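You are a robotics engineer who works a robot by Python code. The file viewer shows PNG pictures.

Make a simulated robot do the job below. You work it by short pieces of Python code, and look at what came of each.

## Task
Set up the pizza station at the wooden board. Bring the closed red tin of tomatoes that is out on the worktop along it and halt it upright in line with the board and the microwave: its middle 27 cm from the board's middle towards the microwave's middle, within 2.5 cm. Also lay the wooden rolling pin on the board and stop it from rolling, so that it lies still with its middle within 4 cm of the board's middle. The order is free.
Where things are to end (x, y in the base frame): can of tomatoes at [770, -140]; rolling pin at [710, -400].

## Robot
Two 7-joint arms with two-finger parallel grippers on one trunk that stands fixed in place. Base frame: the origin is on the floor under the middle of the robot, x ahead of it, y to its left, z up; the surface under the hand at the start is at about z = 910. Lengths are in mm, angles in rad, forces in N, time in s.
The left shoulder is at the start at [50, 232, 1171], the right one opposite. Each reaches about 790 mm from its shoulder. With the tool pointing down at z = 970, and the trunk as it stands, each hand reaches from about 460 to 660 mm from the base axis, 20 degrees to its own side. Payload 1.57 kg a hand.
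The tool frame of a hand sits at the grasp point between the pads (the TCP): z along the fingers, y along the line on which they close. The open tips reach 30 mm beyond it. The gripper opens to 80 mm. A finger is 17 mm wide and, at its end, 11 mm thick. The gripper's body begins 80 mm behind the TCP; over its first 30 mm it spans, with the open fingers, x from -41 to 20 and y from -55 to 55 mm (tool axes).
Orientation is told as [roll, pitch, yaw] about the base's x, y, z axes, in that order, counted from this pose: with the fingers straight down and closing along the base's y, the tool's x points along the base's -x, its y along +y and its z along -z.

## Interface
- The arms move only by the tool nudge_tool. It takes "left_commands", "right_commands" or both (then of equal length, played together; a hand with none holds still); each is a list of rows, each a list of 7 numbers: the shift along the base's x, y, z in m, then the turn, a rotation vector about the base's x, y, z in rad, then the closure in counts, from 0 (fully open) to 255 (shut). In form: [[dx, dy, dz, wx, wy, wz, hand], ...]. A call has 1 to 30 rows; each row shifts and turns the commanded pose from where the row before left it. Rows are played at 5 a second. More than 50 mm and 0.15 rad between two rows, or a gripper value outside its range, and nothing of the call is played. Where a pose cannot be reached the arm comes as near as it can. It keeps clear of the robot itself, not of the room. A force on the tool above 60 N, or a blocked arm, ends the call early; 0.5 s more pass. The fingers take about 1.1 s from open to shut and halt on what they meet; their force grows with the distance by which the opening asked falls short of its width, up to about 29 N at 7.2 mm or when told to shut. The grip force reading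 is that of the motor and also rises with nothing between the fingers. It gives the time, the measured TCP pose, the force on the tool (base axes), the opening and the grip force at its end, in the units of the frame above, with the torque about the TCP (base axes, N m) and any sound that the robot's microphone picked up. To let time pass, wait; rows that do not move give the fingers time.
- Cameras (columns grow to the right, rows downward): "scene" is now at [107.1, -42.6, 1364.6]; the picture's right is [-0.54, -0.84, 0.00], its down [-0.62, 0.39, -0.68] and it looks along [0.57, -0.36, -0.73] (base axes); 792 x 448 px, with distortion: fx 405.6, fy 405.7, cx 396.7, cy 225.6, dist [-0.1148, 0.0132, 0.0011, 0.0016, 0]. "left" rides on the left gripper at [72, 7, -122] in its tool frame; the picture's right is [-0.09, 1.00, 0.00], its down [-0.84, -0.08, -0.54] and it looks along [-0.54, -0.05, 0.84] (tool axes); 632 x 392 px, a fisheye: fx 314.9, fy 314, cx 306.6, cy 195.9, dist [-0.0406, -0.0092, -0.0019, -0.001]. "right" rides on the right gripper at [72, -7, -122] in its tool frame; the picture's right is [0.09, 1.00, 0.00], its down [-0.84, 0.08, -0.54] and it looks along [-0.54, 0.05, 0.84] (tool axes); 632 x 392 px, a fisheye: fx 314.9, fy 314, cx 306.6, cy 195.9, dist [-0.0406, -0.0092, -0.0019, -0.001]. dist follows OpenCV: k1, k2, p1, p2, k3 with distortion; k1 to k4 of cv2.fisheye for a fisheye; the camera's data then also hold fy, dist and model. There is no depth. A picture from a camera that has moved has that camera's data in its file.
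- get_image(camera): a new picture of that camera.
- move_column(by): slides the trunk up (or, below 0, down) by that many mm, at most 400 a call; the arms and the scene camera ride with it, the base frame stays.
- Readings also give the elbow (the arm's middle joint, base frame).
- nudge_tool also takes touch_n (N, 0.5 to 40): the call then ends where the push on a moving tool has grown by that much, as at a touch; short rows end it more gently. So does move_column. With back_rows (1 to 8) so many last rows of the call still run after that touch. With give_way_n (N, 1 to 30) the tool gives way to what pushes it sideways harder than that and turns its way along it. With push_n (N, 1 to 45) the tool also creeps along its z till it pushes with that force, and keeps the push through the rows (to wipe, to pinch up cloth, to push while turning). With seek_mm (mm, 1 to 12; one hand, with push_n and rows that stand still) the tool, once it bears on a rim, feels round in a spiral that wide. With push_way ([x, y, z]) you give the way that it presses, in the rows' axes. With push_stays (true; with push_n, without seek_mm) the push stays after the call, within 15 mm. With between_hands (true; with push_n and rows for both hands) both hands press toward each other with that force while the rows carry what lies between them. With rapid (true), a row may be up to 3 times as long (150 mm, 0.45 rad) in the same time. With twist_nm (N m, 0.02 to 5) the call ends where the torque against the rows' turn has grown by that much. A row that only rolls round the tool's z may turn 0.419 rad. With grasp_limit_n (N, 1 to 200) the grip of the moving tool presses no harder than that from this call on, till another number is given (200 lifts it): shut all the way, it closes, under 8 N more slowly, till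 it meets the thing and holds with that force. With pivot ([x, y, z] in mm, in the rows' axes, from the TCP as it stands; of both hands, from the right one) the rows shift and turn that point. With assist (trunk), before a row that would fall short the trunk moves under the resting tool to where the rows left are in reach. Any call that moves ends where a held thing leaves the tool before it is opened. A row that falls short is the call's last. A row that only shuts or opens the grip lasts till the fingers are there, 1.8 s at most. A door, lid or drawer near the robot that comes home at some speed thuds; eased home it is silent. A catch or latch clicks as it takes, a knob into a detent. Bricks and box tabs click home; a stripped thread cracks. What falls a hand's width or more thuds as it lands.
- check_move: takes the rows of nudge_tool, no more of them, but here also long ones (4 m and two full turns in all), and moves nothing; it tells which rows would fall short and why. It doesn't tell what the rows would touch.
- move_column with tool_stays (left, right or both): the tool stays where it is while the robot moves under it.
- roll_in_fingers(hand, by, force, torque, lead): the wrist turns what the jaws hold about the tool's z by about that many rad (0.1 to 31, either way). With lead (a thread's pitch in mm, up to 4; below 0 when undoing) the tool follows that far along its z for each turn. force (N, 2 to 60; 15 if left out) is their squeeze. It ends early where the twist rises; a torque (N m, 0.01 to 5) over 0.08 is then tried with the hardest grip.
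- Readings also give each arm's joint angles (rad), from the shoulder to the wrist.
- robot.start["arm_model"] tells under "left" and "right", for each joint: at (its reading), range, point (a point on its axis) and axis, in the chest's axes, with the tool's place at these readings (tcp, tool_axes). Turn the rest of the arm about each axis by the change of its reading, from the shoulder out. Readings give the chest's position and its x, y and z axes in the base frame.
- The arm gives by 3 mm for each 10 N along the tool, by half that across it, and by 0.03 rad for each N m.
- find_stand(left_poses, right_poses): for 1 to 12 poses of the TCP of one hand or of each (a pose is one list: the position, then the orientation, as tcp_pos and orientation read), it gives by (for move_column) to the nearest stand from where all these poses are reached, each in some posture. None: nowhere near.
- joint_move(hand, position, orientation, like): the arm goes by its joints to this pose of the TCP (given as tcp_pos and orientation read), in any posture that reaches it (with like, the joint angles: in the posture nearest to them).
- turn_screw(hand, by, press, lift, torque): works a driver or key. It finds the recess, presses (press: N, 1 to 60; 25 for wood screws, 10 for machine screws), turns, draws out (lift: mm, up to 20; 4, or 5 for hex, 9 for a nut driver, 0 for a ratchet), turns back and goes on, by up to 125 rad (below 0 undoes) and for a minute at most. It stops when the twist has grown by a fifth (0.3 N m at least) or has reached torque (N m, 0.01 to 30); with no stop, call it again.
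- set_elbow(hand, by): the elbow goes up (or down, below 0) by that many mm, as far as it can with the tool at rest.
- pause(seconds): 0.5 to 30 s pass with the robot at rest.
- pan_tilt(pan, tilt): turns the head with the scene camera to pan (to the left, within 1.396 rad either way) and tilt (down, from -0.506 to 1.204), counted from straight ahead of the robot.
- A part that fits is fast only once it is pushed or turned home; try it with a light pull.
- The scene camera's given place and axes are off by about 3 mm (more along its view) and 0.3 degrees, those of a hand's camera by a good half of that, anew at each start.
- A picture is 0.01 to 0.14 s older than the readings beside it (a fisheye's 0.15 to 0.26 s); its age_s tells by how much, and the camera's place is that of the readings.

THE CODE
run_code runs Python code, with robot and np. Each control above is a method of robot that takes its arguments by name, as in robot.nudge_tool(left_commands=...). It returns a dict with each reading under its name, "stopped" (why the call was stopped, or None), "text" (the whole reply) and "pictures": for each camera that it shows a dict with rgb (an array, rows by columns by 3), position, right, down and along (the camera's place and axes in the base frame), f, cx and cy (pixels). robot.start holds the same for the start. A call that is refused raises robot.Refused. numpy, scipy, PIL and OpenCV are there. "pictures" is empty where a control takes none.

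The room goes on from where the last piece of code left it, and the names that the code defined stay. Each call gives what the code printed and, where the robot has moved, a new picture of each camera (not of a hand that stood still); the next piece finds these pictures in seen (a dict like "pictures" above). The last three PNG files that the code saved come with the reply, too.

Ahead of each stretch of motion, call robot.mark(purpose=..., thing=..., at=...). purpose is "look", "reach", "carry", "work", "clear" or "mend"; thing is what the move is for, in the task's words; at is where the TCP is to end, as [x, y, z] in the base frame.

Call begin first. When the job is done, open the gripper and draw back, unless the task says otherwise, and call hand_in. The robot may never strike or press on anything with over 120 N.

Request:
begin()

```text
The code runs in /workdir/runs/start0.
time_s: 0.0
left_tcp_pos: [405.3, -66.8, 1153.5]
left_orientation: [0.0, 0.0, 0.0]
left_force: [-0.3, 0.1, -0.2]
left_wrist_torque: [0.0, 0.01, -0.01]
left_finger_gap: 80.3
left_grip_force: 0.0
left_joint angles: [2.061, -0.052, -1.56, 1.187, -1.108, 1.731, -1.859]
left_elbow: [310.9, 198.2, 1308.2]
right_tcp_pos: [255.3, -399.4, 1227.8]
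right_orientation: [-0.001, -0.001, -0.003]
right_force: [0.1, 0.3, -0.5]
right_wrist_torque: [0.02, 0.0, 0.03]
right_finger_gap: 79.8
right_grip_force: 0.0
right_joint angles: [0.426, 2.306, 0.016, 1.873, 2.386, -1.796, 0.239]
right_elbow: [-11.9, -451.8, 1361.9]
trunk travel left (down, up): [-340.0, 103.0]
chest position: [-1.3, 0.8, 1171.8]
chest axes: [[1.0, -0.0004, 0.0], [0.0004, 1.0, 0.0], [0.0, 0.0, 1.0]]
head pan, tilt: [-0.565, 0.824]
at 0 s; pictures: scene, right, left
```

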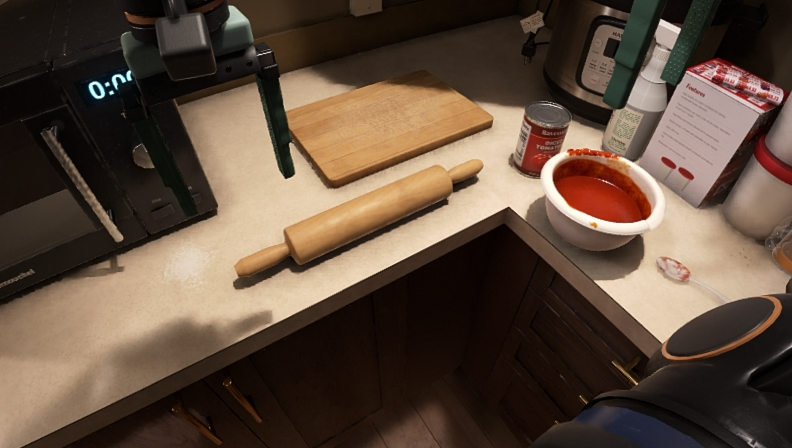

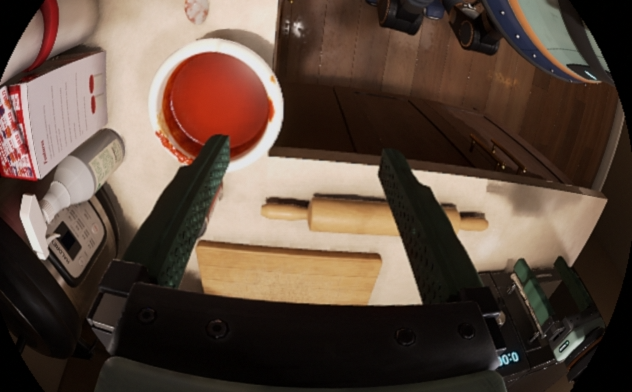

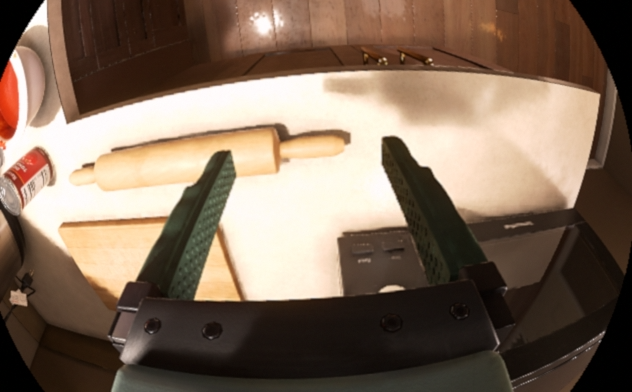

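```python
import cv2, json
from PIL import Image
S=robot.start
print(S.keys())
for k,p in S['pictures'].items():
    print(k,{a:(b if a!='rgb' else b.shape) for a,b in p.items()})
    Image.fromarray(p['rgb']).resize((p['rgb'].shape[1]*2,p['rgb'].shape[0]*2),Image.LANCZOS).save(f'{k}0.png')
print(S['arm_model'])
print(S['text'])
```

```text
dict_keys(['stopped', 'text', 'time_s', 'left_tcp_pos', 'left_orientation', 'left_force', 'left_wrist_torque', 'left_finger_gap', 'left_grip_force', 'left_joint angles', 'left_elbow', 'right_tcp_pos', 'right_orientation', 'right_force', 'right_wrist_torque', 'right_finger_gap', 'right_grip_force', 'right_joint angles', 'right_elbow', 'trunk travel left (down, up)', 'chest position', 'chest axes', 'head pan, tilt', 'pictures', 'arm_model'])
scene {'position': array([ 107.1,  -42.6, 1364.6]), 'right': array([-0.5356, -0.8445,  0.    ]), 'down': array([-0.6194,  0.3929, -0.6797]), 'along': array([ 0.574 , -0.364 , -0.7335]), 'f': 405.6, 'cx': 396.7, 'cy': 225.6, 'fy': 405.7, 'dist': array([-0.1148,  0.0132,  0.0011,  0.0016,  0.    ]), 'model': 'radial', 'age_s': 0.033, 'rgb': (448, 792, 3)}
right {'position': array([ 183.8, -405.3, 1349.1]), 'right': array([-8.980e-02,  9.959e-01,  2.000e-04]), 'down': array([0.8371, 0.0754, 0.5419]), 'along': array([ 0.5396,  0.0489, -0.8405]), 'f': 314.9, 'cx': 306.6, 'cy': 195.9, 'fy': 314.0, 'dist': array([-0.0406, -0.0092, -0.0019, -0.001 ]), 'model': 'fisheye', 'age_s': 0.189, 'rgb': (392, 632, 3)}
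left {'position': array([ 334.1,  -59.9, 1277. ]), 'right': array([9.010e-02, 9.959e-01, 1.000e-04]), 'down': array([ 0.8366, -0.0757,  0.5426]), 'along': array([ 0.5404, -0.0488, -0.8399]), 'f': 314.9, 'cx': 306.6, 'cy': 195.9, 'fy': 314.0, 'dist': array([-0.0406, -0.0092, -0.0019, -0.001 ]), 'model': 'fisheye', 'age_s': 0.196, 'rgb': (392, 632, 3)}
{'left': {'at': [2.06036, -0.05323, -1.56015, 1.187, -1.10759, 1.73189, -1.85912], 'range': [[-1.15192, 2.96706], [-0.40143, 2.56563], [-2.56563, 2.56563], [0.03491, 2.51327], [-2.86234, 2.86234], [-2.00713, 2.00713], [-3.00197, 3.00197]], 'point': [[50.0, 167.7, 0.0], [50.0, 232.1, 0.0], [127.9, 227.4, 41.5], [308.5, 196.5, 138.0], [350.9, 116.7, 161.5], [405.5, -66.6, 192.8], [405.6, -66.6, 137.8]], 'axis': [[0.0, -1.0, 0.0], [-0.4703, 0.0, 0.8825], [-0.8813, 0.0531, -0.4696], [0.4697, -0.0107, -0.8827], [-0.2818, 0.9458, -0.1614], [0.9584, 0.2856, 0.0003], [-0.0006, 0.0008, 1.0]], 'slides': [False, False, False, False, False, False, False], 'tcp': [405.7, -66.8, -17.2], 'tool_axes': [[-1.0, -0.0012, -0.0006], [-0.0012, 1.0, -0.0008], [0.0006, -0.0008, -1.0]]}, 'right': {'at': [0.42656, 2.30593, 0.01588, 1.87256, 2.38569, -1.79612, 0.23946], 'range': [[-1.15192, 2.96706], [-0.40143, 2.56563], [-2.56563, 2.56563], [0.03491, 2.51327], [-2.86234, 2.86234], [-2.00713, 2.00713], [-3.00197, 3.00197]], 'point': [[50.0, -167.7, 0.0], [50.0, -232.1, 0.0], [25.5, -297.6, 54.0], [-13.6, -450.3, 188.3], [72.8, -443.4, 222.9], [256.4, -398.7, 266.2], [256.4, -398.7, 211.2]], 'axis': [[0.0, -1.0, 0.0], [-0.9104, 0.0, -0.4137], [-0.2775, -0.7417, 0.6106], [-0.3212, 0.6706, 0.6686], [0.947, 0.2306, 0.2237], [0.2366, -0.9716, -0.0001], [0.0002, 0.0001, -1.0]], 'slides': [False, False, False, False, False, False, False], 'tcp': [256.4, -398.7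, 56.2], 'tool_axes': [[-1.0, 0.0006, -0.0002], [0.0006, 1.0, 0.0001], [0.0002, 0.0001, -1.0]]}}
time_s: 0.0
left_tcp_pos: [405.3, -66.8, 1153.5]
left_orientation: [0.0, 0.0, 0.0]
left_force: [-0.3, 0.1, -0.2]
left_wrist_torque: [0.0, 0.01, -0.01]
left_finger_gap: 80.3
left_grip_force: 0.0
left_joint angles: [2.061, -0.052, -1.56, 1.187, -1.108, 1.731, -1.859]
left_elbow: [310.9, 198.2, 1308.2]
right_tcp_pos: [255.3, -399.4, 1227.8]
right_orientation: [-0.001, -0.001, -0.003]
right_force: [0.1, 0.3, -0.5]
right_wrist_torque: [0.02, 0.0, 0.03]
right_finger_gap: 79.8
right_grip_force: 0.0
right_joint angles: [0.426, 2.306, 0.016, 1.873, 2.386, -1.796, 0.239]
right_elbow: [-11.9, -451.8, 1361.9]
trunk travel left (down, up): [-340.0, 103.0]
chest position: [-1.3, 0.8, 1171.8]
chest axes: [[1.0, -0.0004, 0.0], [0.0004, 1.0, 0.0], [0.0, 0.0, 1.0]]
head pan, tilt: [-0.565, 0.824]
at 0 s; pictures: scene0.png, right0.png, left0.png
```

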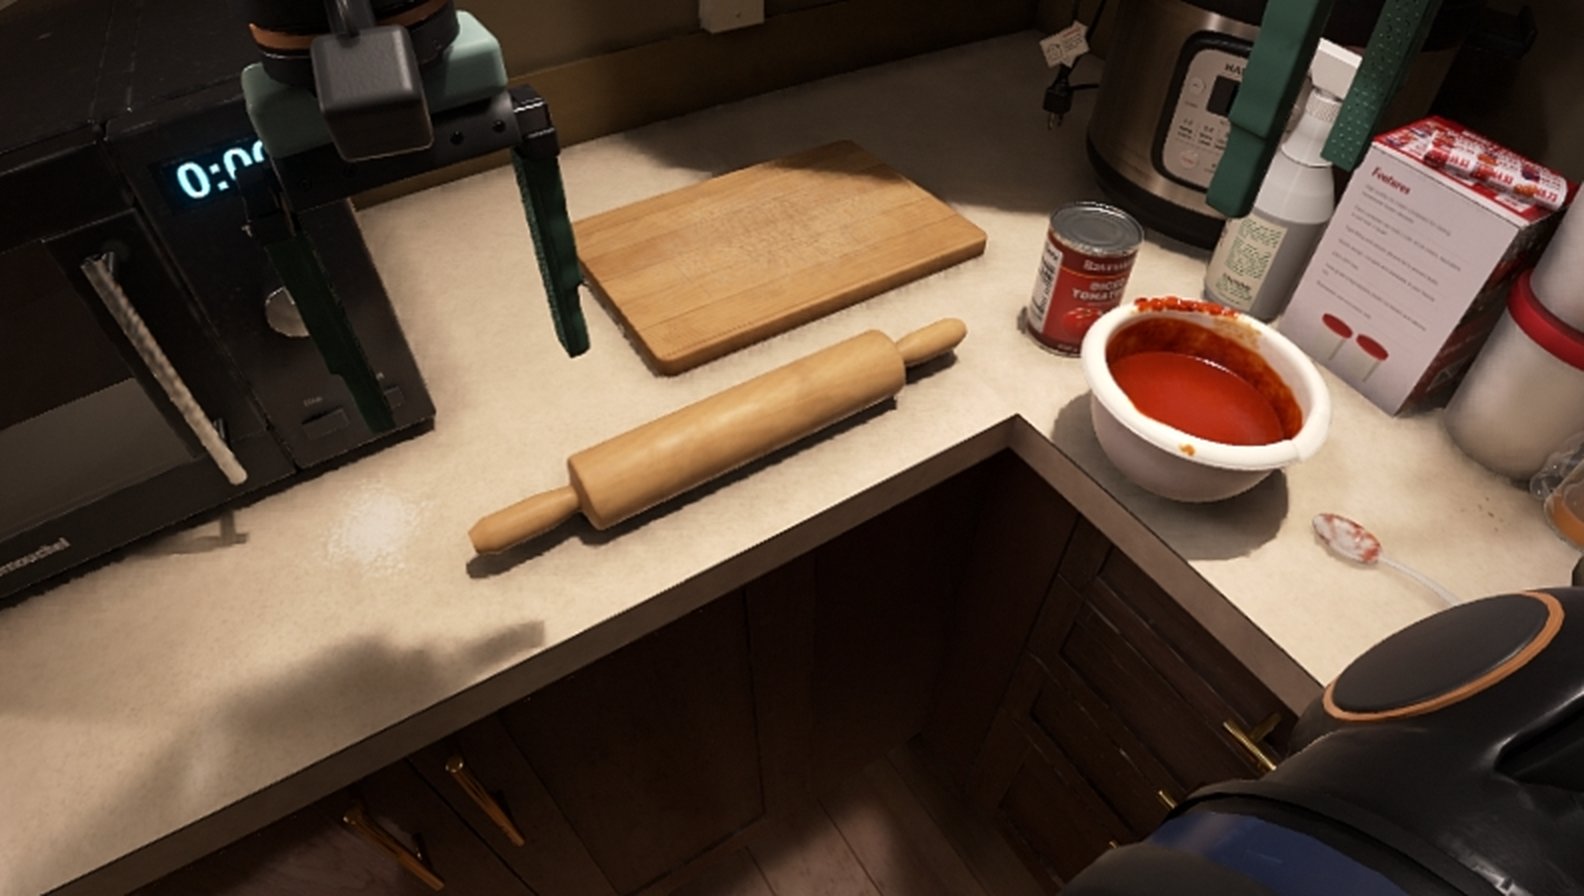

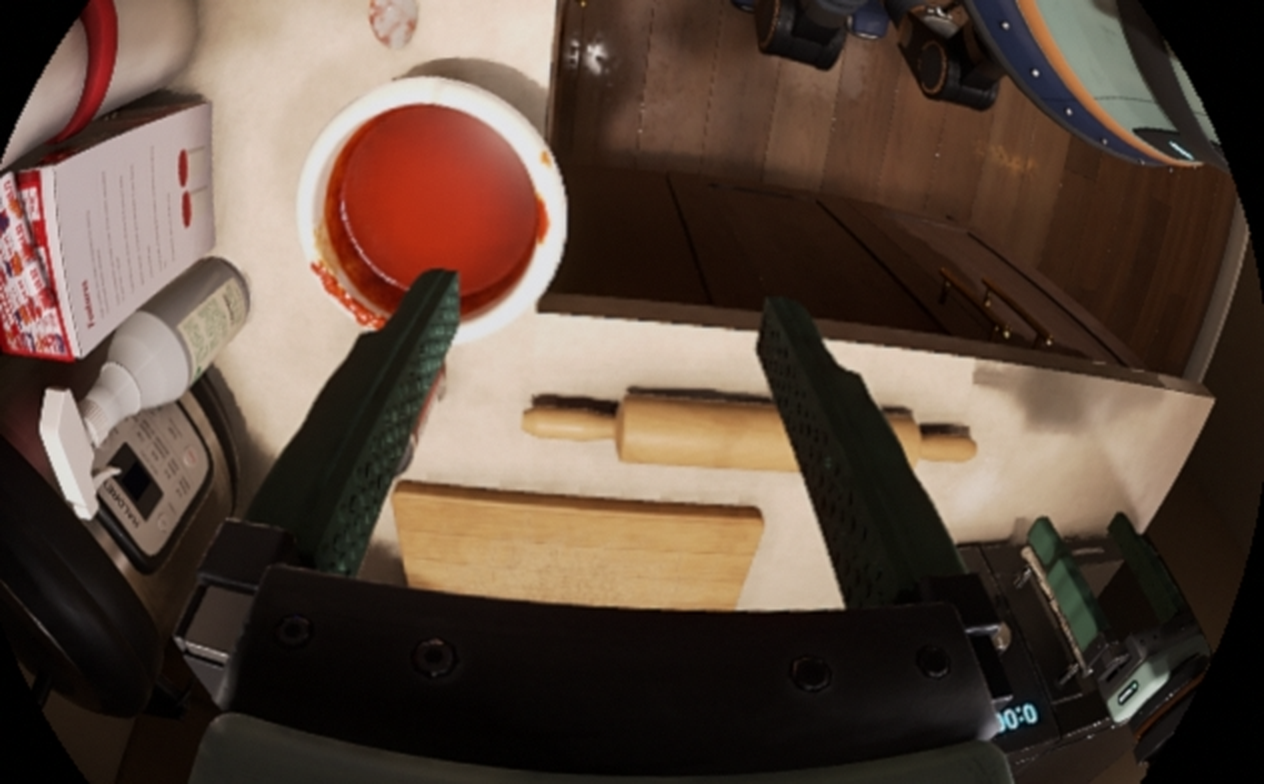

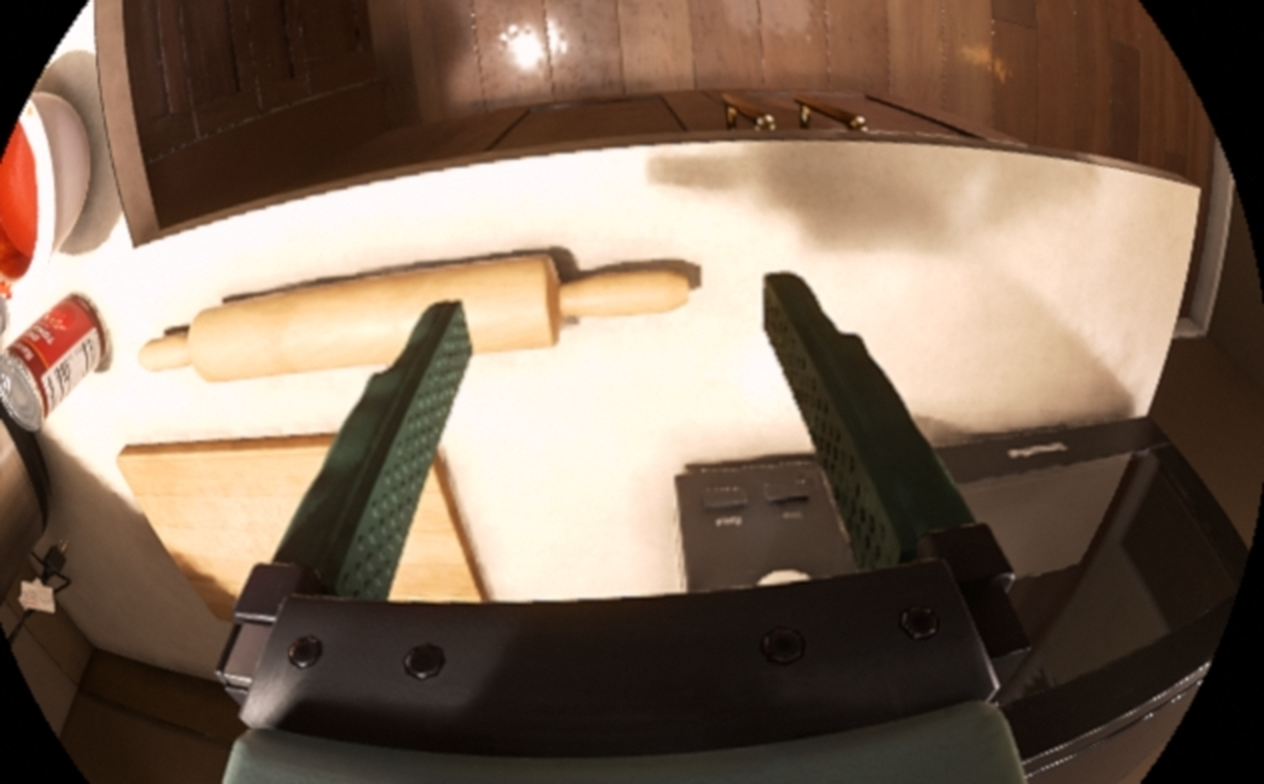

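```python
def K(p): return np.array([[p['f'],0,p['cx']],[0,p.get('fy',p['f']),p['cy']],[0,0,1.]])
def Rc(p): return np.array([p['right'],p['down'],p['along']]).T
def ray(p,u,v):
    pt=np.array([[[u,v]]],float)
    if p['model']=='fisheye': n=cv2.fisheye.undistortPoints(pt,K(p),np.array(p['dist'],float))[0,0]
    else: n=cv2.undistortPointsIter(pt,K(p),np.array(p['dist'],float),None,None,(3,100,1e-9))[0,0]
    d=Rc(p)@np.array([n[0],n[1],1]); return d/np.linalg.norm(d)
def onz(p,u,v,z):
    d=ray(p,u,v); o=np.array(p['position']); return o+d*(z-o[2])/d[2]
def proj(p,P):
    P=np.atleast_2d(np.array(P,float)); c=(P-p['position'])@Rc(p)
    if p['model']=='fisheye': uv,_=cv2.fisheye.projectPoints(c.reshape(-1,1,3),np.zeros(3),np.zeros(3),K(p),np.array(p['dist'],float))
    else: uv,_=cv2.projectPoints(c.reshape(-1,1,3),np.zeros(3),np.zeros(3),K(p),np.array(p['dist'],float))
    return uv.reshape(-1,2)
def tri(obs):
    A=np.zeros((3,3));b=np.zeros(3)
    for p,u,v in obs:
        d=ray(p,u,v);M=np.eye(3)-np.outer(d,d);A+=M;b+=M@p['position']
    X=np.linalg.solve(A,b)
    return X,[np.round(proj(p,X)[0]-[u,v],1) for p,u,v in obs]
def crop(p,x0,y0,x1,y1,s,name,curves=(),grid=True,gain=1):
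    im=cv2.resize(p['rgb'][y0:y1,x0:x1],None,fx=s,fy=s,interpolation=cv2.INTER_CUBIC)
    if gain!=1: im=(255*(im/255.)**(1/gain)).astype(np.uint8)
    im=np.ascontiguousarray(im)
    if grid:
        for x in range((x0//20+1)*20,x1,20):
            X=int((x-x0+.5)*s); cv2.line(im,(X,0),(X,8),(0,255,255),1); cv2.putText(im,str(x),(X-12,20),0,.4,(0,255,255),1)
        for y in range((y0//20+1)*20,y1,20):
            Y=int((y-y0+.5)*s); cv2.line(im,(0,Y),(8,Y),(0,255,255),1); cv2.putText(im,str(y),(10,Y+4),0,.4,(0,255,255),1)
    for c in curves:
        uv=(proj(p,c)-[x0,y0]+.5)*s-.5
        if len(uv)==1: cv2.circle(im,tuple(int(a) for a in uv[0]),3,(0,255,0),-1)
        else: cv2.polylines(im,[np.round(uv).astype(np.int32)],False,(0,255,0),1,cv2.LINE_AA)
    Image.fromarray(im).save(name)
np.set_printoptions(precision=3,suppress=True)
P0=S['pictures']
crop(P0['scene'],480,70,680,260,6,'a.png')
crop(P0['scene'],220,60,510,300,5,'b.png')
crop(P0['left'],0,100,360,310,4,'c.png')
```

```text
at 0 s; pictures: a.png, b.png, c.png
```

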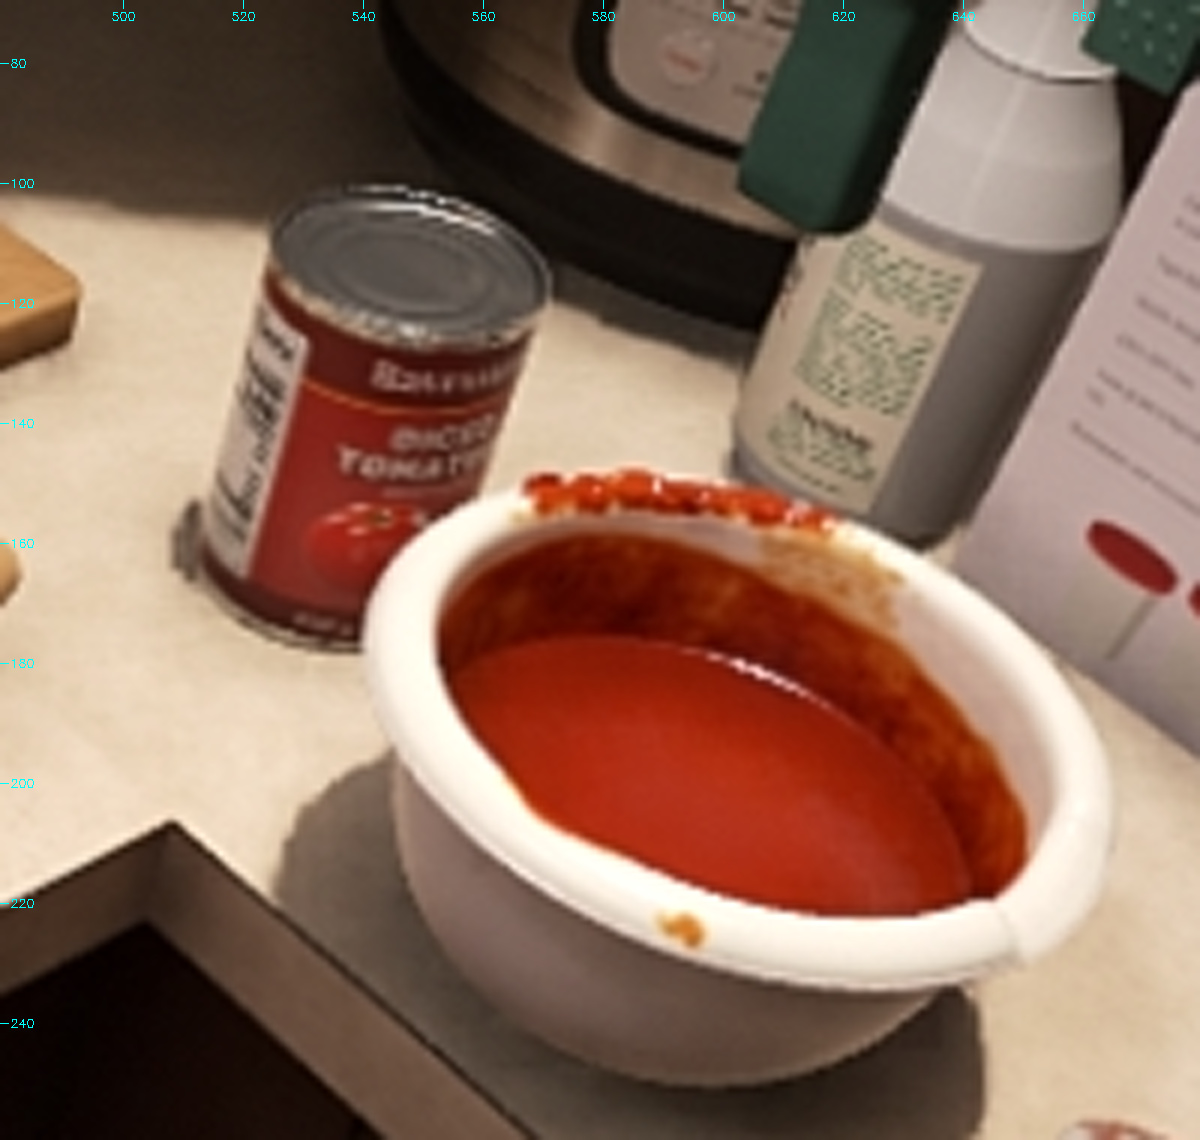

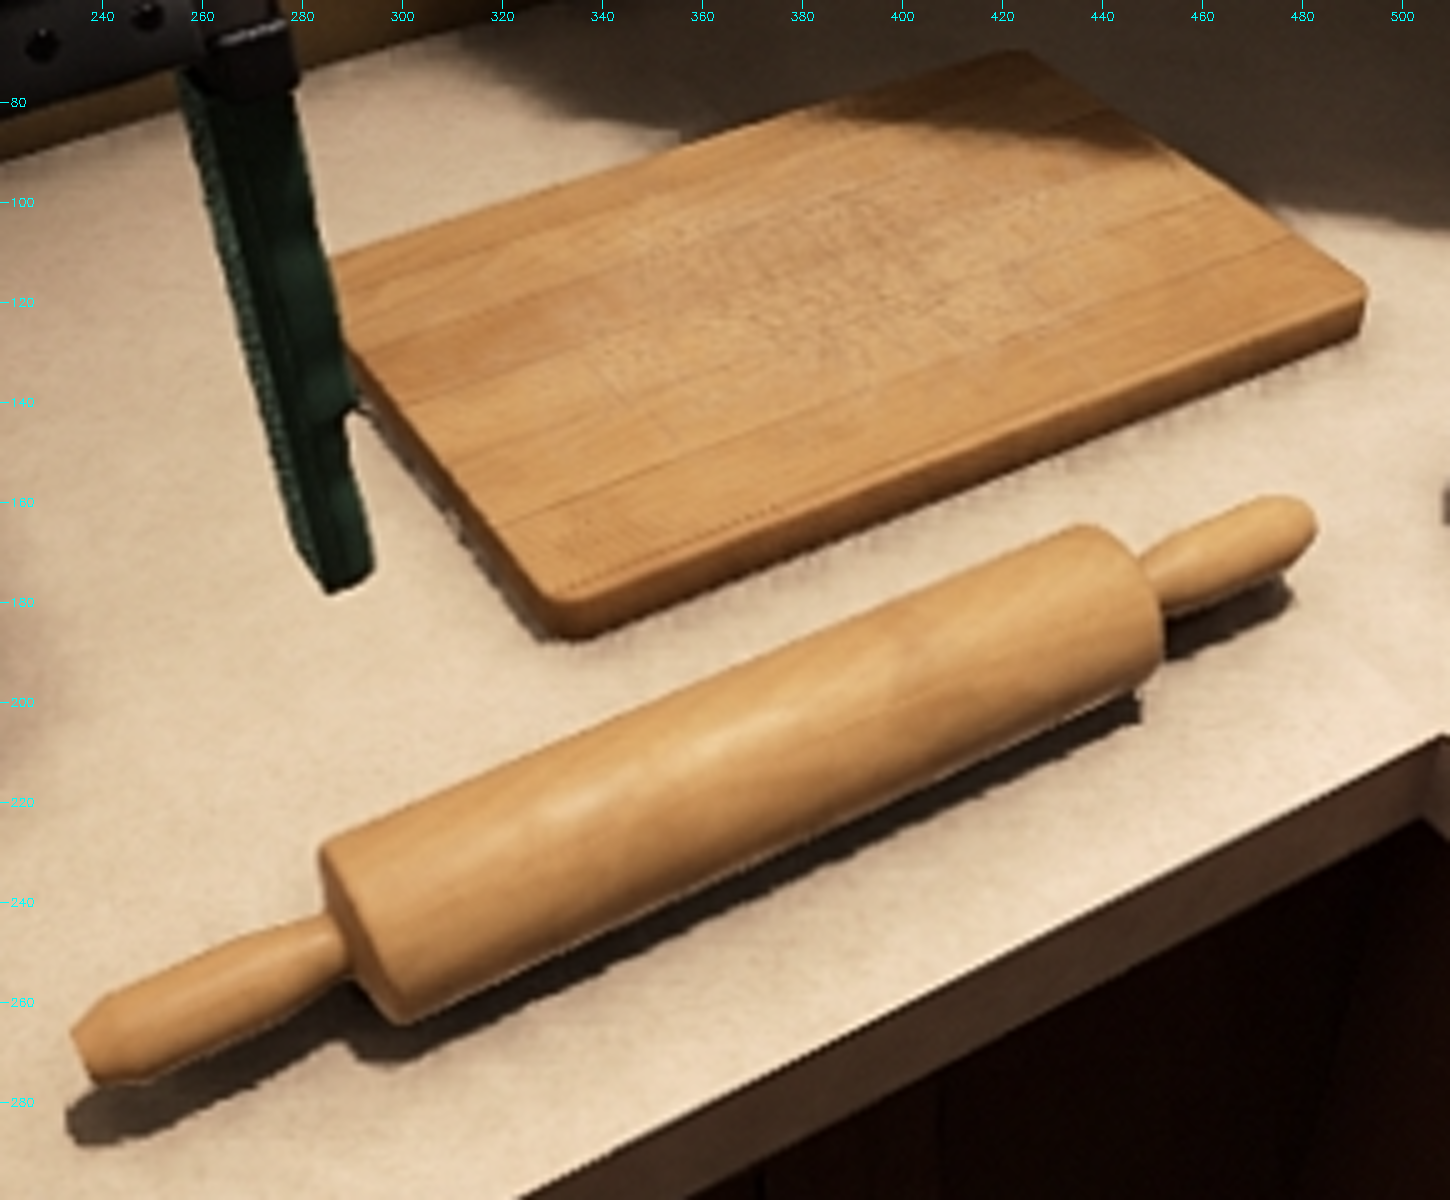

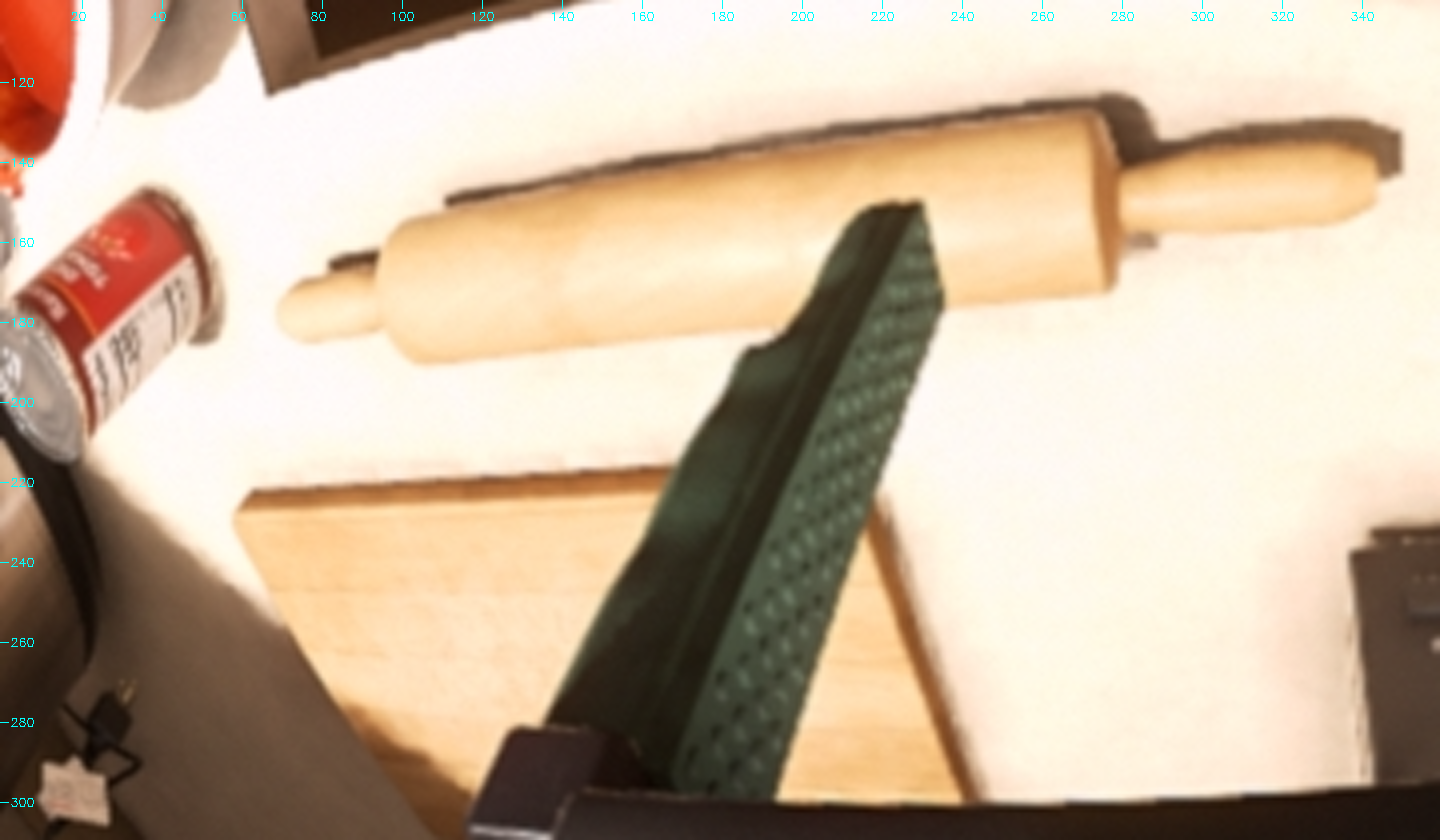

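```python
sc,L,R=P0['scene'],P0['left'],P0['right']
print('inner corner',tri([(sc,507.8,206.2),(L,66.3,123.3),(R,268.3,155.8)]))
print('pin L',tri([(sc,235.8,270),(L,343.5,146),(R,488,223)]))
print('pin R',tri([(sc,482,163),(L,69,177),(R,261,210.5)]))
print('board near right',tri([(sc,493.5,117),(L,57,227),(R,195.5,244)]))
print('board near left',tri([(sc,330,180.5),(R,382,259)]))
print('can top',tri([(sc,547.5,113),(L,6,198)]))
print('mw corner',tri([(sc,217,208),(L,337,236.5)]))
for n,uv,z in [('bNL',(330,180.5),928),('bNR',(494,117),928),('bFR',(423.5,68.5),928),('bF',(285.5,111),928),('bL',(289,128),928),('mw',(217,214),910),('mw2',(0,305),910),('wall',(180,105),910),('wall',(285,72),910),('wall',(517,15),910),('edge',(25,447),910),('edge',(661,342),910),('can',(547.5,113),1020),('bowl',(602,191),1005)]:
    print(n,onz(sc,*uv,z))
def top(p,z,name,x0=100,x1=1100,y0=-1100,y1=400,s=1):
    xs=np.arange(x1,x0,-s);ys=np.arange(y1,y0,-s)
    X,Y=np.meshgrid(xs,ys,indexing='ij');Pw=np.stack([X,Y,np.full(X.shape,z)],-1).reshape(-1,3).astype(float)
    c=(Pw-p['position'])@Rc(p)
    uv=proj(p,Pw).astype(np.float32); uv[(c[:,2]<1)|((p['model']!='fisheye')&(np.hypot(c[:,0],c[:,1])>1.7*c[:,2]))]=-10
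    uv=uv.reshape(*X.shape,2)
    im=cv2.remap(p['rgb'],uv[...,0],uv[...,1],cv2.INTER_CUBIC)
    for x in range(x0,x1,100): cv2.line(im,(0,int((x1-x)/s)),(im.shape[1],int((x1-x)/s)),(0,200,200),1);cv2.putText(im,str(x),(2,int((x1-x)/s)-2),0,.45,(0,255,255),1)
    for y in range(y0,y1,100): cv2.line(im,(int((y1-y)/s),0),(int((y1-y)/s),im.shape[0]),(0,200,200),1);cv2.putText(im,str(y),(int((y1-y)/s)+2,12),0,.45,(0,255,255),1)
    Image.fromarray(im).save(name)
top(sc,910,'a.png')
crop(sc,0,0,792,448,2,'b.png',gain=2.2)
```

```text
inner corner (array([ 401.724, -445.239,  907.235]), [array([1.5, 1. ]), array([ 0.3, -0.2]), array([0.3, 1.8])])
pin L (array([482.125, -30.474, 940.828]), [array([0.3, 1.8]), array([-0.3, -2.2]), array([-0.4,  2.5])])
pin R (array([ 482.483, -451.66 ,  939.29 ]), [array([0.7, 0.6]), array([0.1, 0.4]), array([0.3, 0.5])])
board near right (array([ 591.024, -581.41 ,  923.839]), [array([1.5, 2.4]), array([-0.1,  0.4]), array([0.4, 2.5])])
board near left (array([ 592.098, -221.623,  924.555]), [array([1. , 1.7]), array([0.2, 1.6])])
can top (array([ 455.905, -551.36 , 1023.09 ]), [array([ 0.4, -1.6]), array([ 0.7, -1.3])])
mw corner (array([636.268, -41.675, 924.261]), [array([ 0.4, -0.1]), array([0.4, 0.1])])
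bNL [ 593.058 -220.727  928.   ]
bNR [ 594.132 -580.71   928.   ]
bFR [ 841.673 -583.018  928.   ]
bF [ 840.19  -238.254  928.   ]
bL [ 777.068 -221.187  928.   ]
mw [639.696 -37.287 910.   ]
mw2 [641.071 305.265 910.   ]
wall [1039.394  -53.477  910.   ]
wall [1045.374 -311.854  910.   ]
wall [ 1035.761 -1088.329   910.   ]
edge [401.446 269.013 910.   ]
edge [ 114.656 -443.022  910.   ]
can [ 455.876 -551.632 1020.   ]
bowl [ 293.702 -490.394 1005.   ]
at 0 s; pictures: a.png, b.png
```

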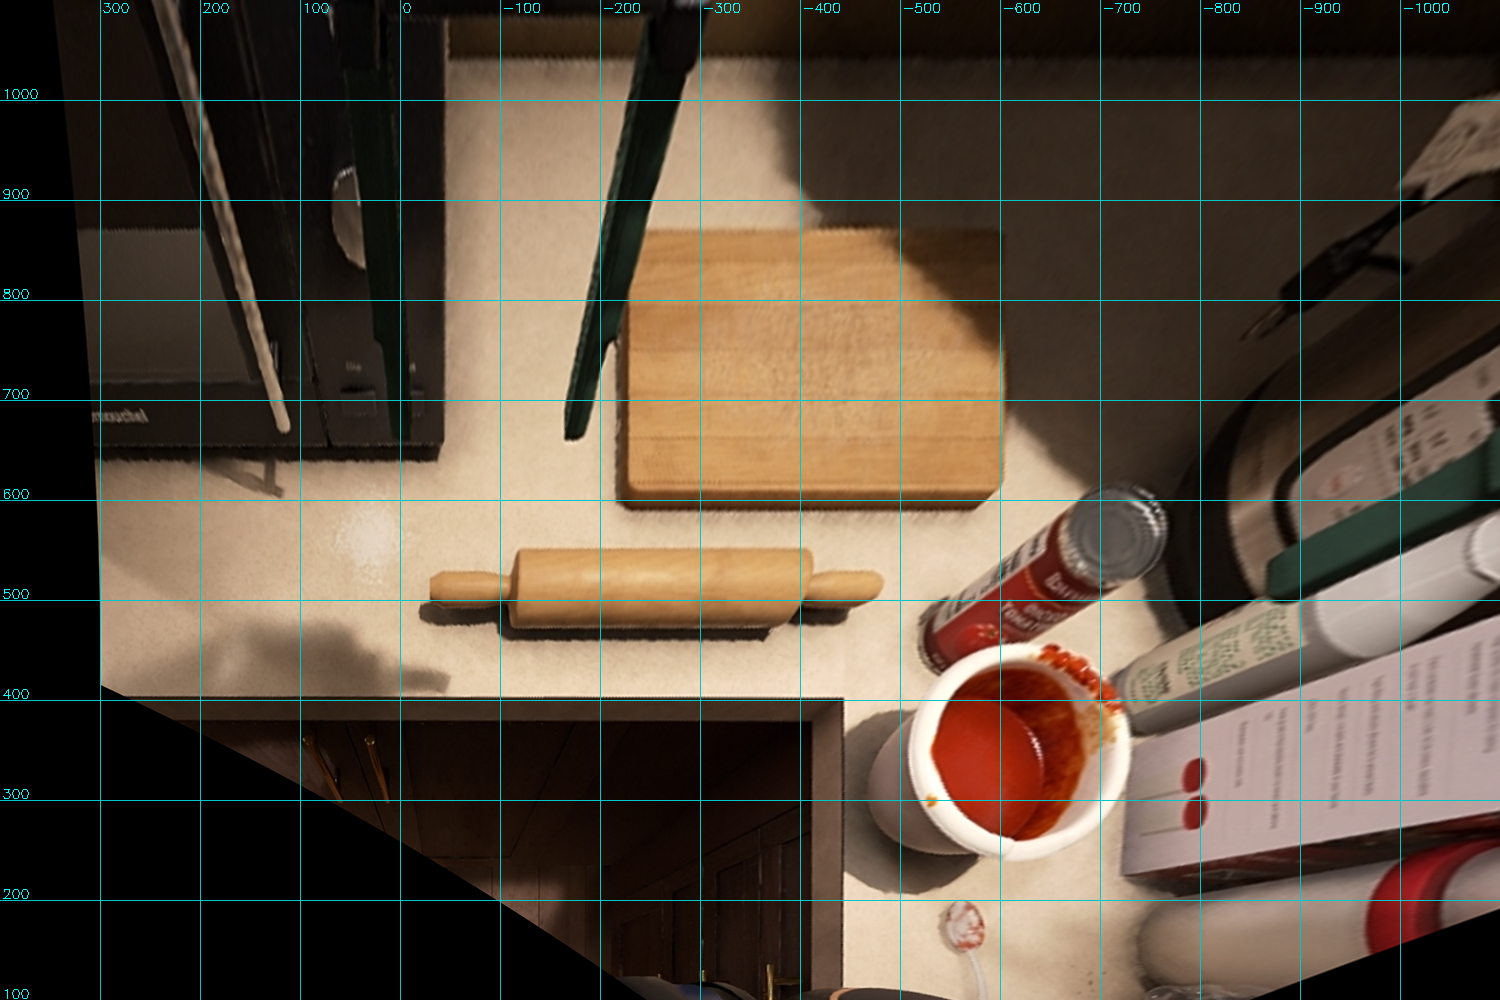

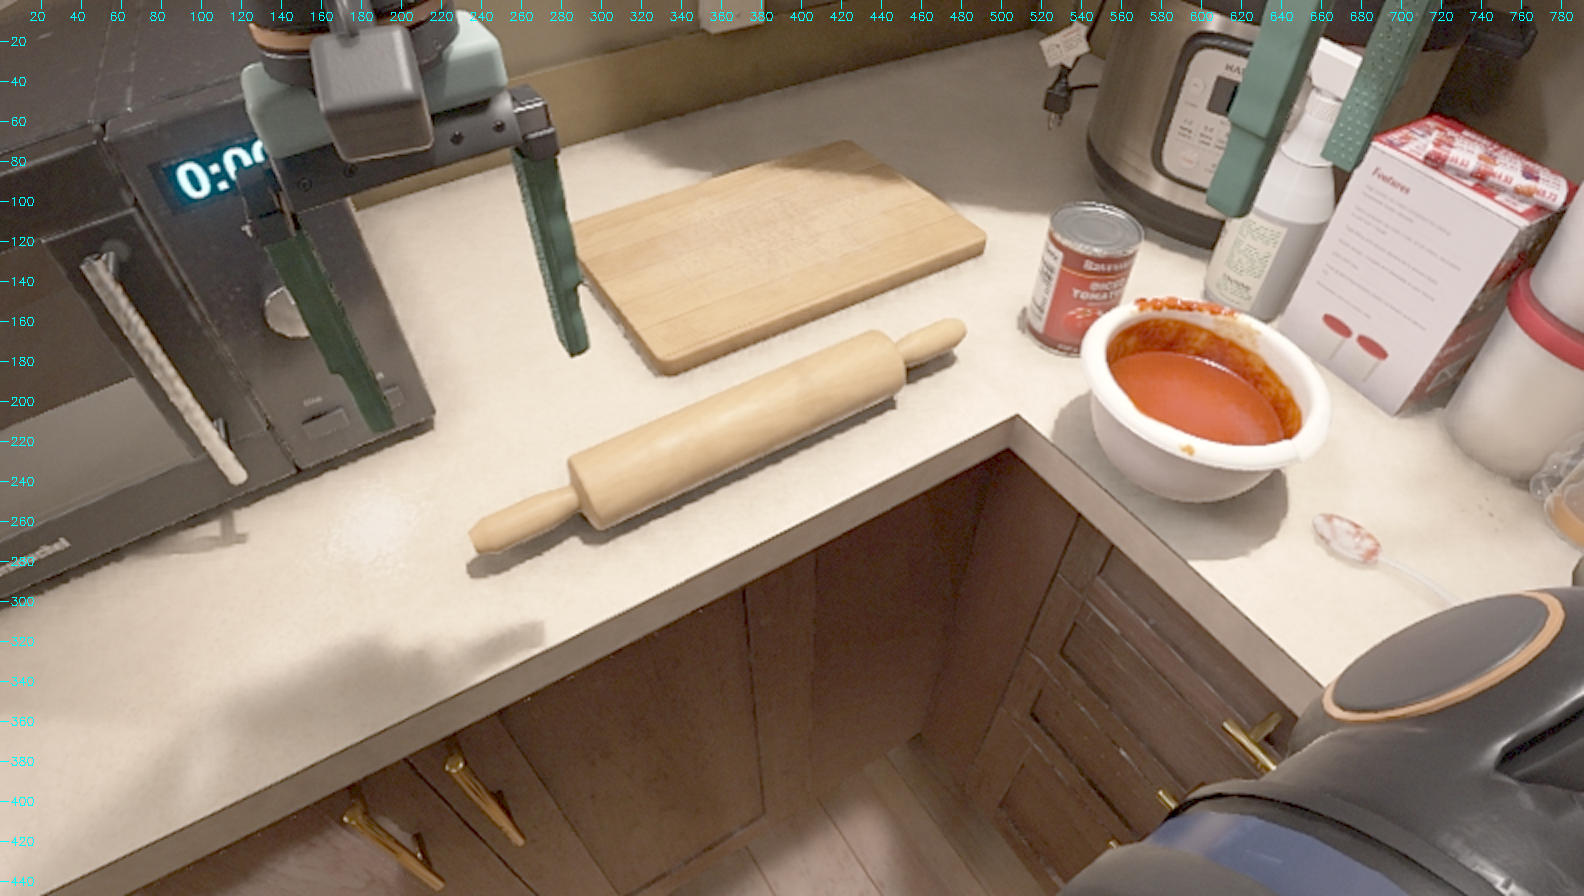

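```python
def circ(c,r,z,n=60):
    t=np.linspace(0,2*np.pi,n);return np.c_[c[0]+r*np.cos(t),c[1]+r*np.sin(t),np.full(n,z)]
def onx(p,u,v,x):
    d=ray(p,u,v); o=np.array(p['position']); return o+d*(x-o[0])/d[0]
print('mw top',onx(sc,52,62,637),onx(sc,0,81,637),'mw left',onz(L,577,209,912), 'handle',onx(sc,47,131,600),onx(sc,120,240,600))
# can: tangent rays
def az(p,u,v):
    d=ray(p,u,v);return np.arctan2(d[1],d[0])
f=lambda x,y:(480+(x+.5)/6-.5,70+(y+.5)/6-.5)
l=[az(sc,*f(*q)) for q in [(262,290),(235,400),(205,520)]];r=[az(sc,*f(*q)) for q in [(535,335),(510,410),(483,485)]]
print(l,r)
g=lambda x,y:((x+.5)/4-.5,100+(y+.5)/4-.5)
l2=[az(L,*g(*q)) for q in [(130,196),(75,243),(25,288)]];r2=[az(L,*g(*q)) for q in [(190,335),(140,383),(97,427)]]
print(l2,r2)
a1=(np.mean(l)+np.mean(r))/2;a2=(np.mean(l2)+np.mean(r2))/2
t=np.linalg.solve(np.array([[np.cos(a1),-np.cos(a2)],[np.sin(a1),-np.sin(a2)]]),(L['position']-sc['position'])[:2])
print(sc['position'][:2]+t[0]*np.array([np.cos(a1),np.sin(a1)]),2*t[0]*np.sin((np.mean(l)-np.mean(r))/2),2*t[1]*np.sin((np.mean(l2)-np.mean(r2))/2))
c=(456,-552)
cv=[circ(c,37.5,1020),circ(c,37.5,910),circ((298,-505),92,995)]
crop(sc,490,80,680,260,6,'a.png',cv)
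crop(L,0,120,100,230,8,'b.png',cv)
def ring(x,y,z,r):
    t=np.linspace(0,2*np.pi,50);return np.c_[x+r*np.cos(t),np.full(50,y),z+r*np.sin(t)]
crop(sc,220,140,510,300,5,'c.png',[ring(483,y,938,28) for y in (-109,-241,-372)])
```

```text
mw top [ 637.      61.938 1202.105] [ 637.     118.848 1200.741] mw left [652.287 477.627 912.   ] handle [ 600.      94.441 1146.127] [600.     95.706 966.705]
[np.float64(-0.9123856108611316), np.float64(-0.9124904721332826), np.float64(-0.9125158455781521)] [np.float64(-1.031328302266689), np.float64(-1.0315124423498891), np.float64(-1.0309485322701206)]
[np.float64(-1.3969373445153688), np.float64(-1.3960522338970691), np.float64(-1.3960641446593107)] [np.float64(-1.2537753902223063), np.float64(-1.2557810751689247), np.float64(-1.2573808118992829)]
[ 458.317 -557.15 ] 73.96698706109547 -72.05633921475085
at 0 s; pictures: a.png, b.png, c.png
```

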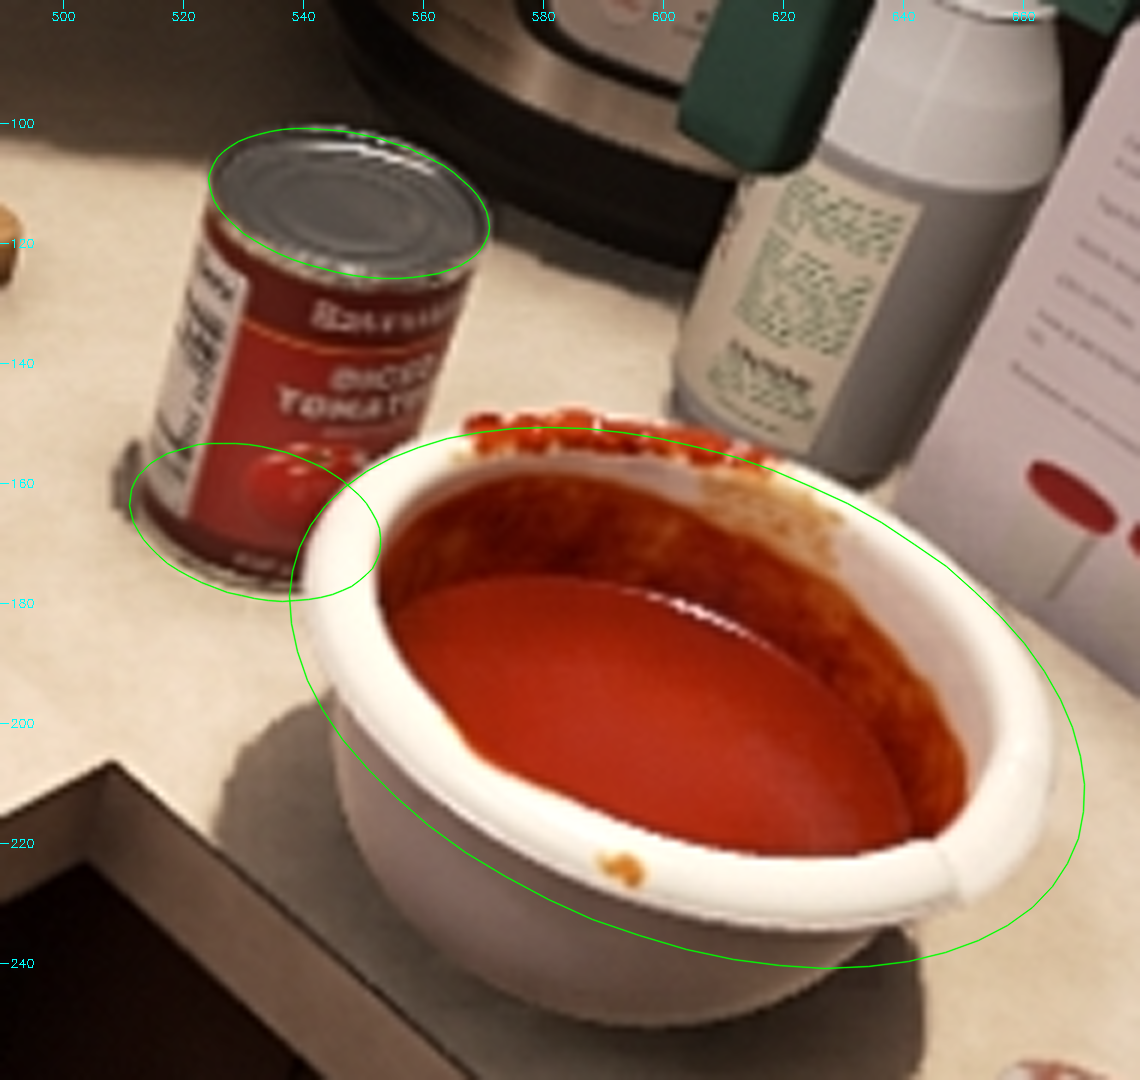

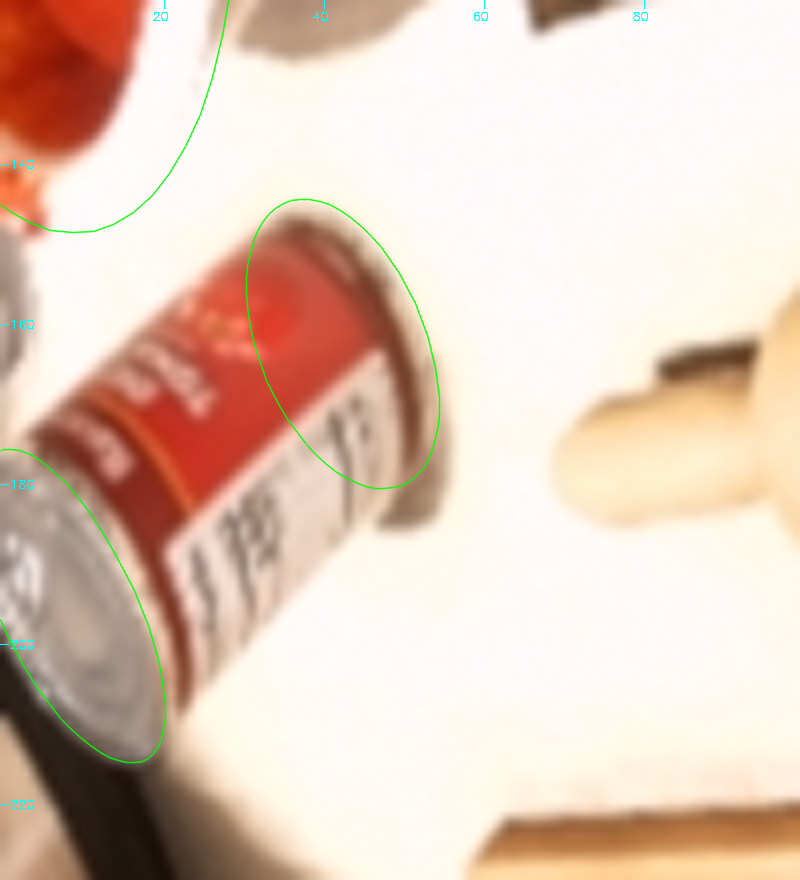

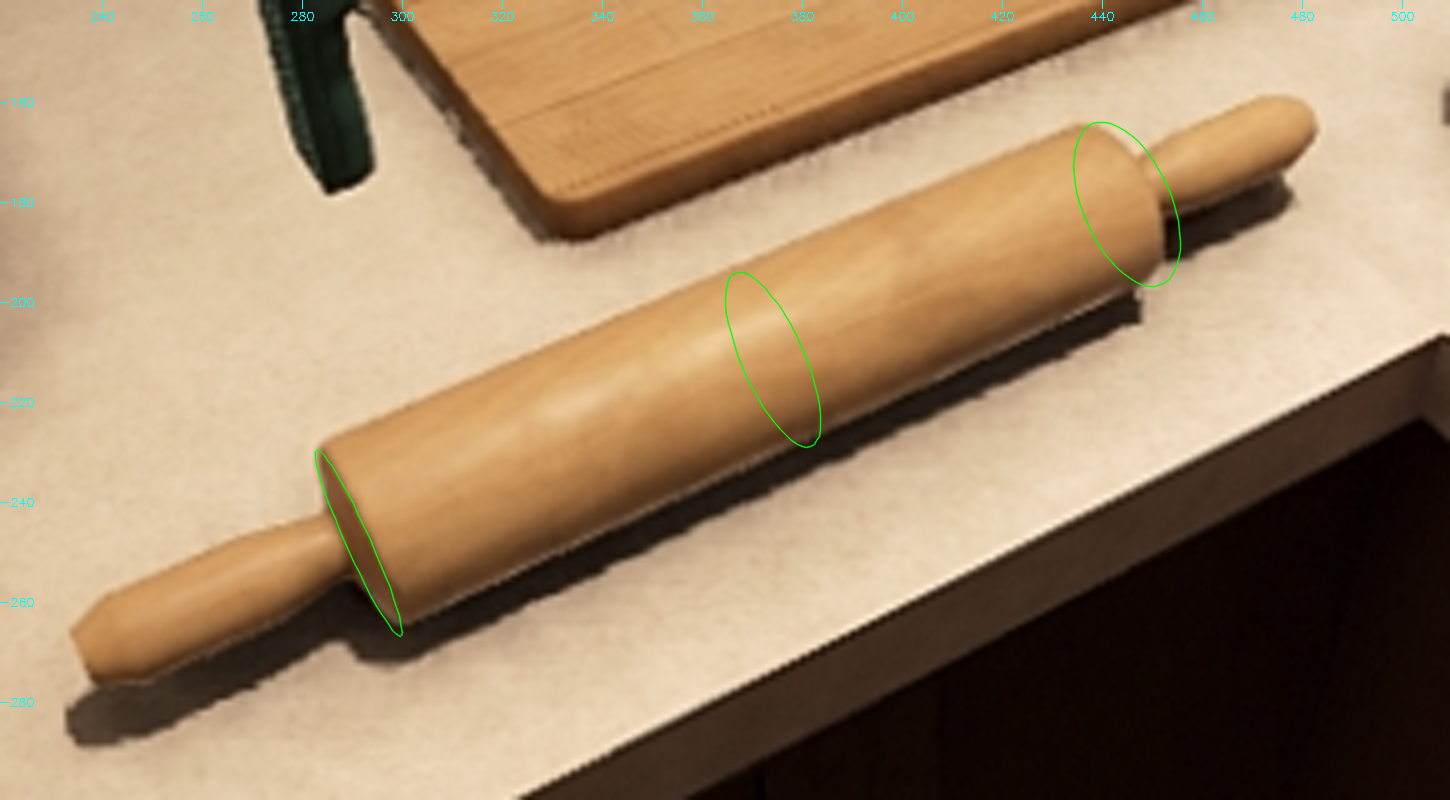

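```python
from scipy.spatial.transform import Rotation as Ro, Slerp
from scipy.optimize import least_squares
AM=S['arm_model'];R0=np.diag([-1.,1,-1]);CH=np.array(S['chest position'])
def fk(q,h='right',ch=CH):
    m=AM[h];Rm=np.eye(3);t=np.zeros(3);pts=[]
    for i in range(7):
        p=np.array(m['point'][i]);a=np.array(m['axis'][i]);a=a/np.linalg.norm(a)
        pts.append(Rm@p+t+ch)
        r=Ro.from_rotvec(a*(q[i]-m['at'][i])).as_matrix()
        t=Rm@(p-r@p)+t;Rm=Rm@r
    return Rm@np.array(m['tcp'])+t+ch,Rm@np.array(m['tool_axes']).T,np.array(pts)
q0=np.array(S['right_joint angles'])
print(fk(q0))
for j4 in [0.035,.1,.2,.3,.4,.5,.6,.8,1]:
    q=q0.copy();q[3]=j4;_,_,p=fk(q);print(j4,np.linalg.norm(p[5]-p[1]))
d=np.radians
def ori(a,th,up=False,side=0):
    return Ro.from_euler('z',d(a))*Ro.from_euler('x',d(side))*Ro.from_euler('y',-d(th))*Ro.from_euler('z',np.pi if up else 0)
def ik(P,O,qi,h='right',w=1.0):
    lo,hi=np.array(AM[h]['range']).T;Rt=O.as_matrix()@R0
    def f(q):
        p,r,_=fk(q,h);return np.r_[p-P,200*Ro.from_matrix(r@Rt.T).as_rotvec(),w*(q-qi)]
    s=least_squares(f,np.clip(qi,lo+.011,hi-.011),bounds=(lo+.01,hi-.01));return s.x,np.linalg.norm(s.fun[:6])
sh=np.array([49,-231,1171.])
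for a in (-90,-70,-55,-45,-35):
  for th in (25,35,45):
    print(a,th,[int(np.linalg.norm(np.array([712,-401,960])-210*ori(a,th,False,s).apply([0,0,-1])-sh)) for s in (0,10,15,20,25)])
for th in (45,50,55,60,65,70): print(th,np.linalg.norm(np.array([768,-138,980])-210*ori(8,th).apply([0,0,-1])-sh))
```

```text
(array([ 255.089, -397.757, 1227.832]), array([[-1.   , -0.   , -0.001],
       [-0.   ,  1.   ,  0.   ],
       [ 0.001,  0.   , -1.   ]]), array([[  48.7  , -166.9  , 1171.8  ],
       [  48.7  , -231.3  , 1171.8  ],
       [  24.228, -296.796, 1225.818],
       [ -14.802, -449.485, 1360.151],
       [  71.623, -442.547, 1394.683],
       [ 255.24 , -397.775, 1437.832],
       [ 255.201, -397.77 , 1382.832]]))
0.035 580.0932733900061
0.1 580.7567448768334
0.2 580.5800365586198
0.3 578.9525646051812
0.4 575.8784001025613
0.5 571.3652331080838
0.6 565.4243536059327
0.8 549.3224401562574
1 527.7336967643121
-90 25 [668, 635, 619, 604, 589]
-90 35 [665, 636, 622, 608, 594]
-90 45 [666, 640, 628, 616, 605]
-70 25 [638, 609, 596, 582, 569]
-70 35 [625, 598, 586, 573, 562]
-70 45 [616, 592, 581, 571, 560]
-55 25 [620, 596, 585, 575, 566]
-55 35 [599, 577, 567, 557, 548]
-55 45 [583, 564, 554, 546, 538]
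-45 25 [610, 591, 583, 575, 568]
-45 35 [585, 568, 560, 553, 546]
-45 45 [565, 549, 542, 536, 530]
-35 25 [602, 590, 584, 580, 576]
-35 35 [574, 562, 557, 553, 549]
-35 45 [551, 541, 536, 532, 528]
45 578.0734935078606
50 566.9069327914981
55 557.4634824534533
60 549.9054139287815
65 544.3697805036704
70 540.9612893011019
at 0 s; pictures: none, as the robot has not moved
```

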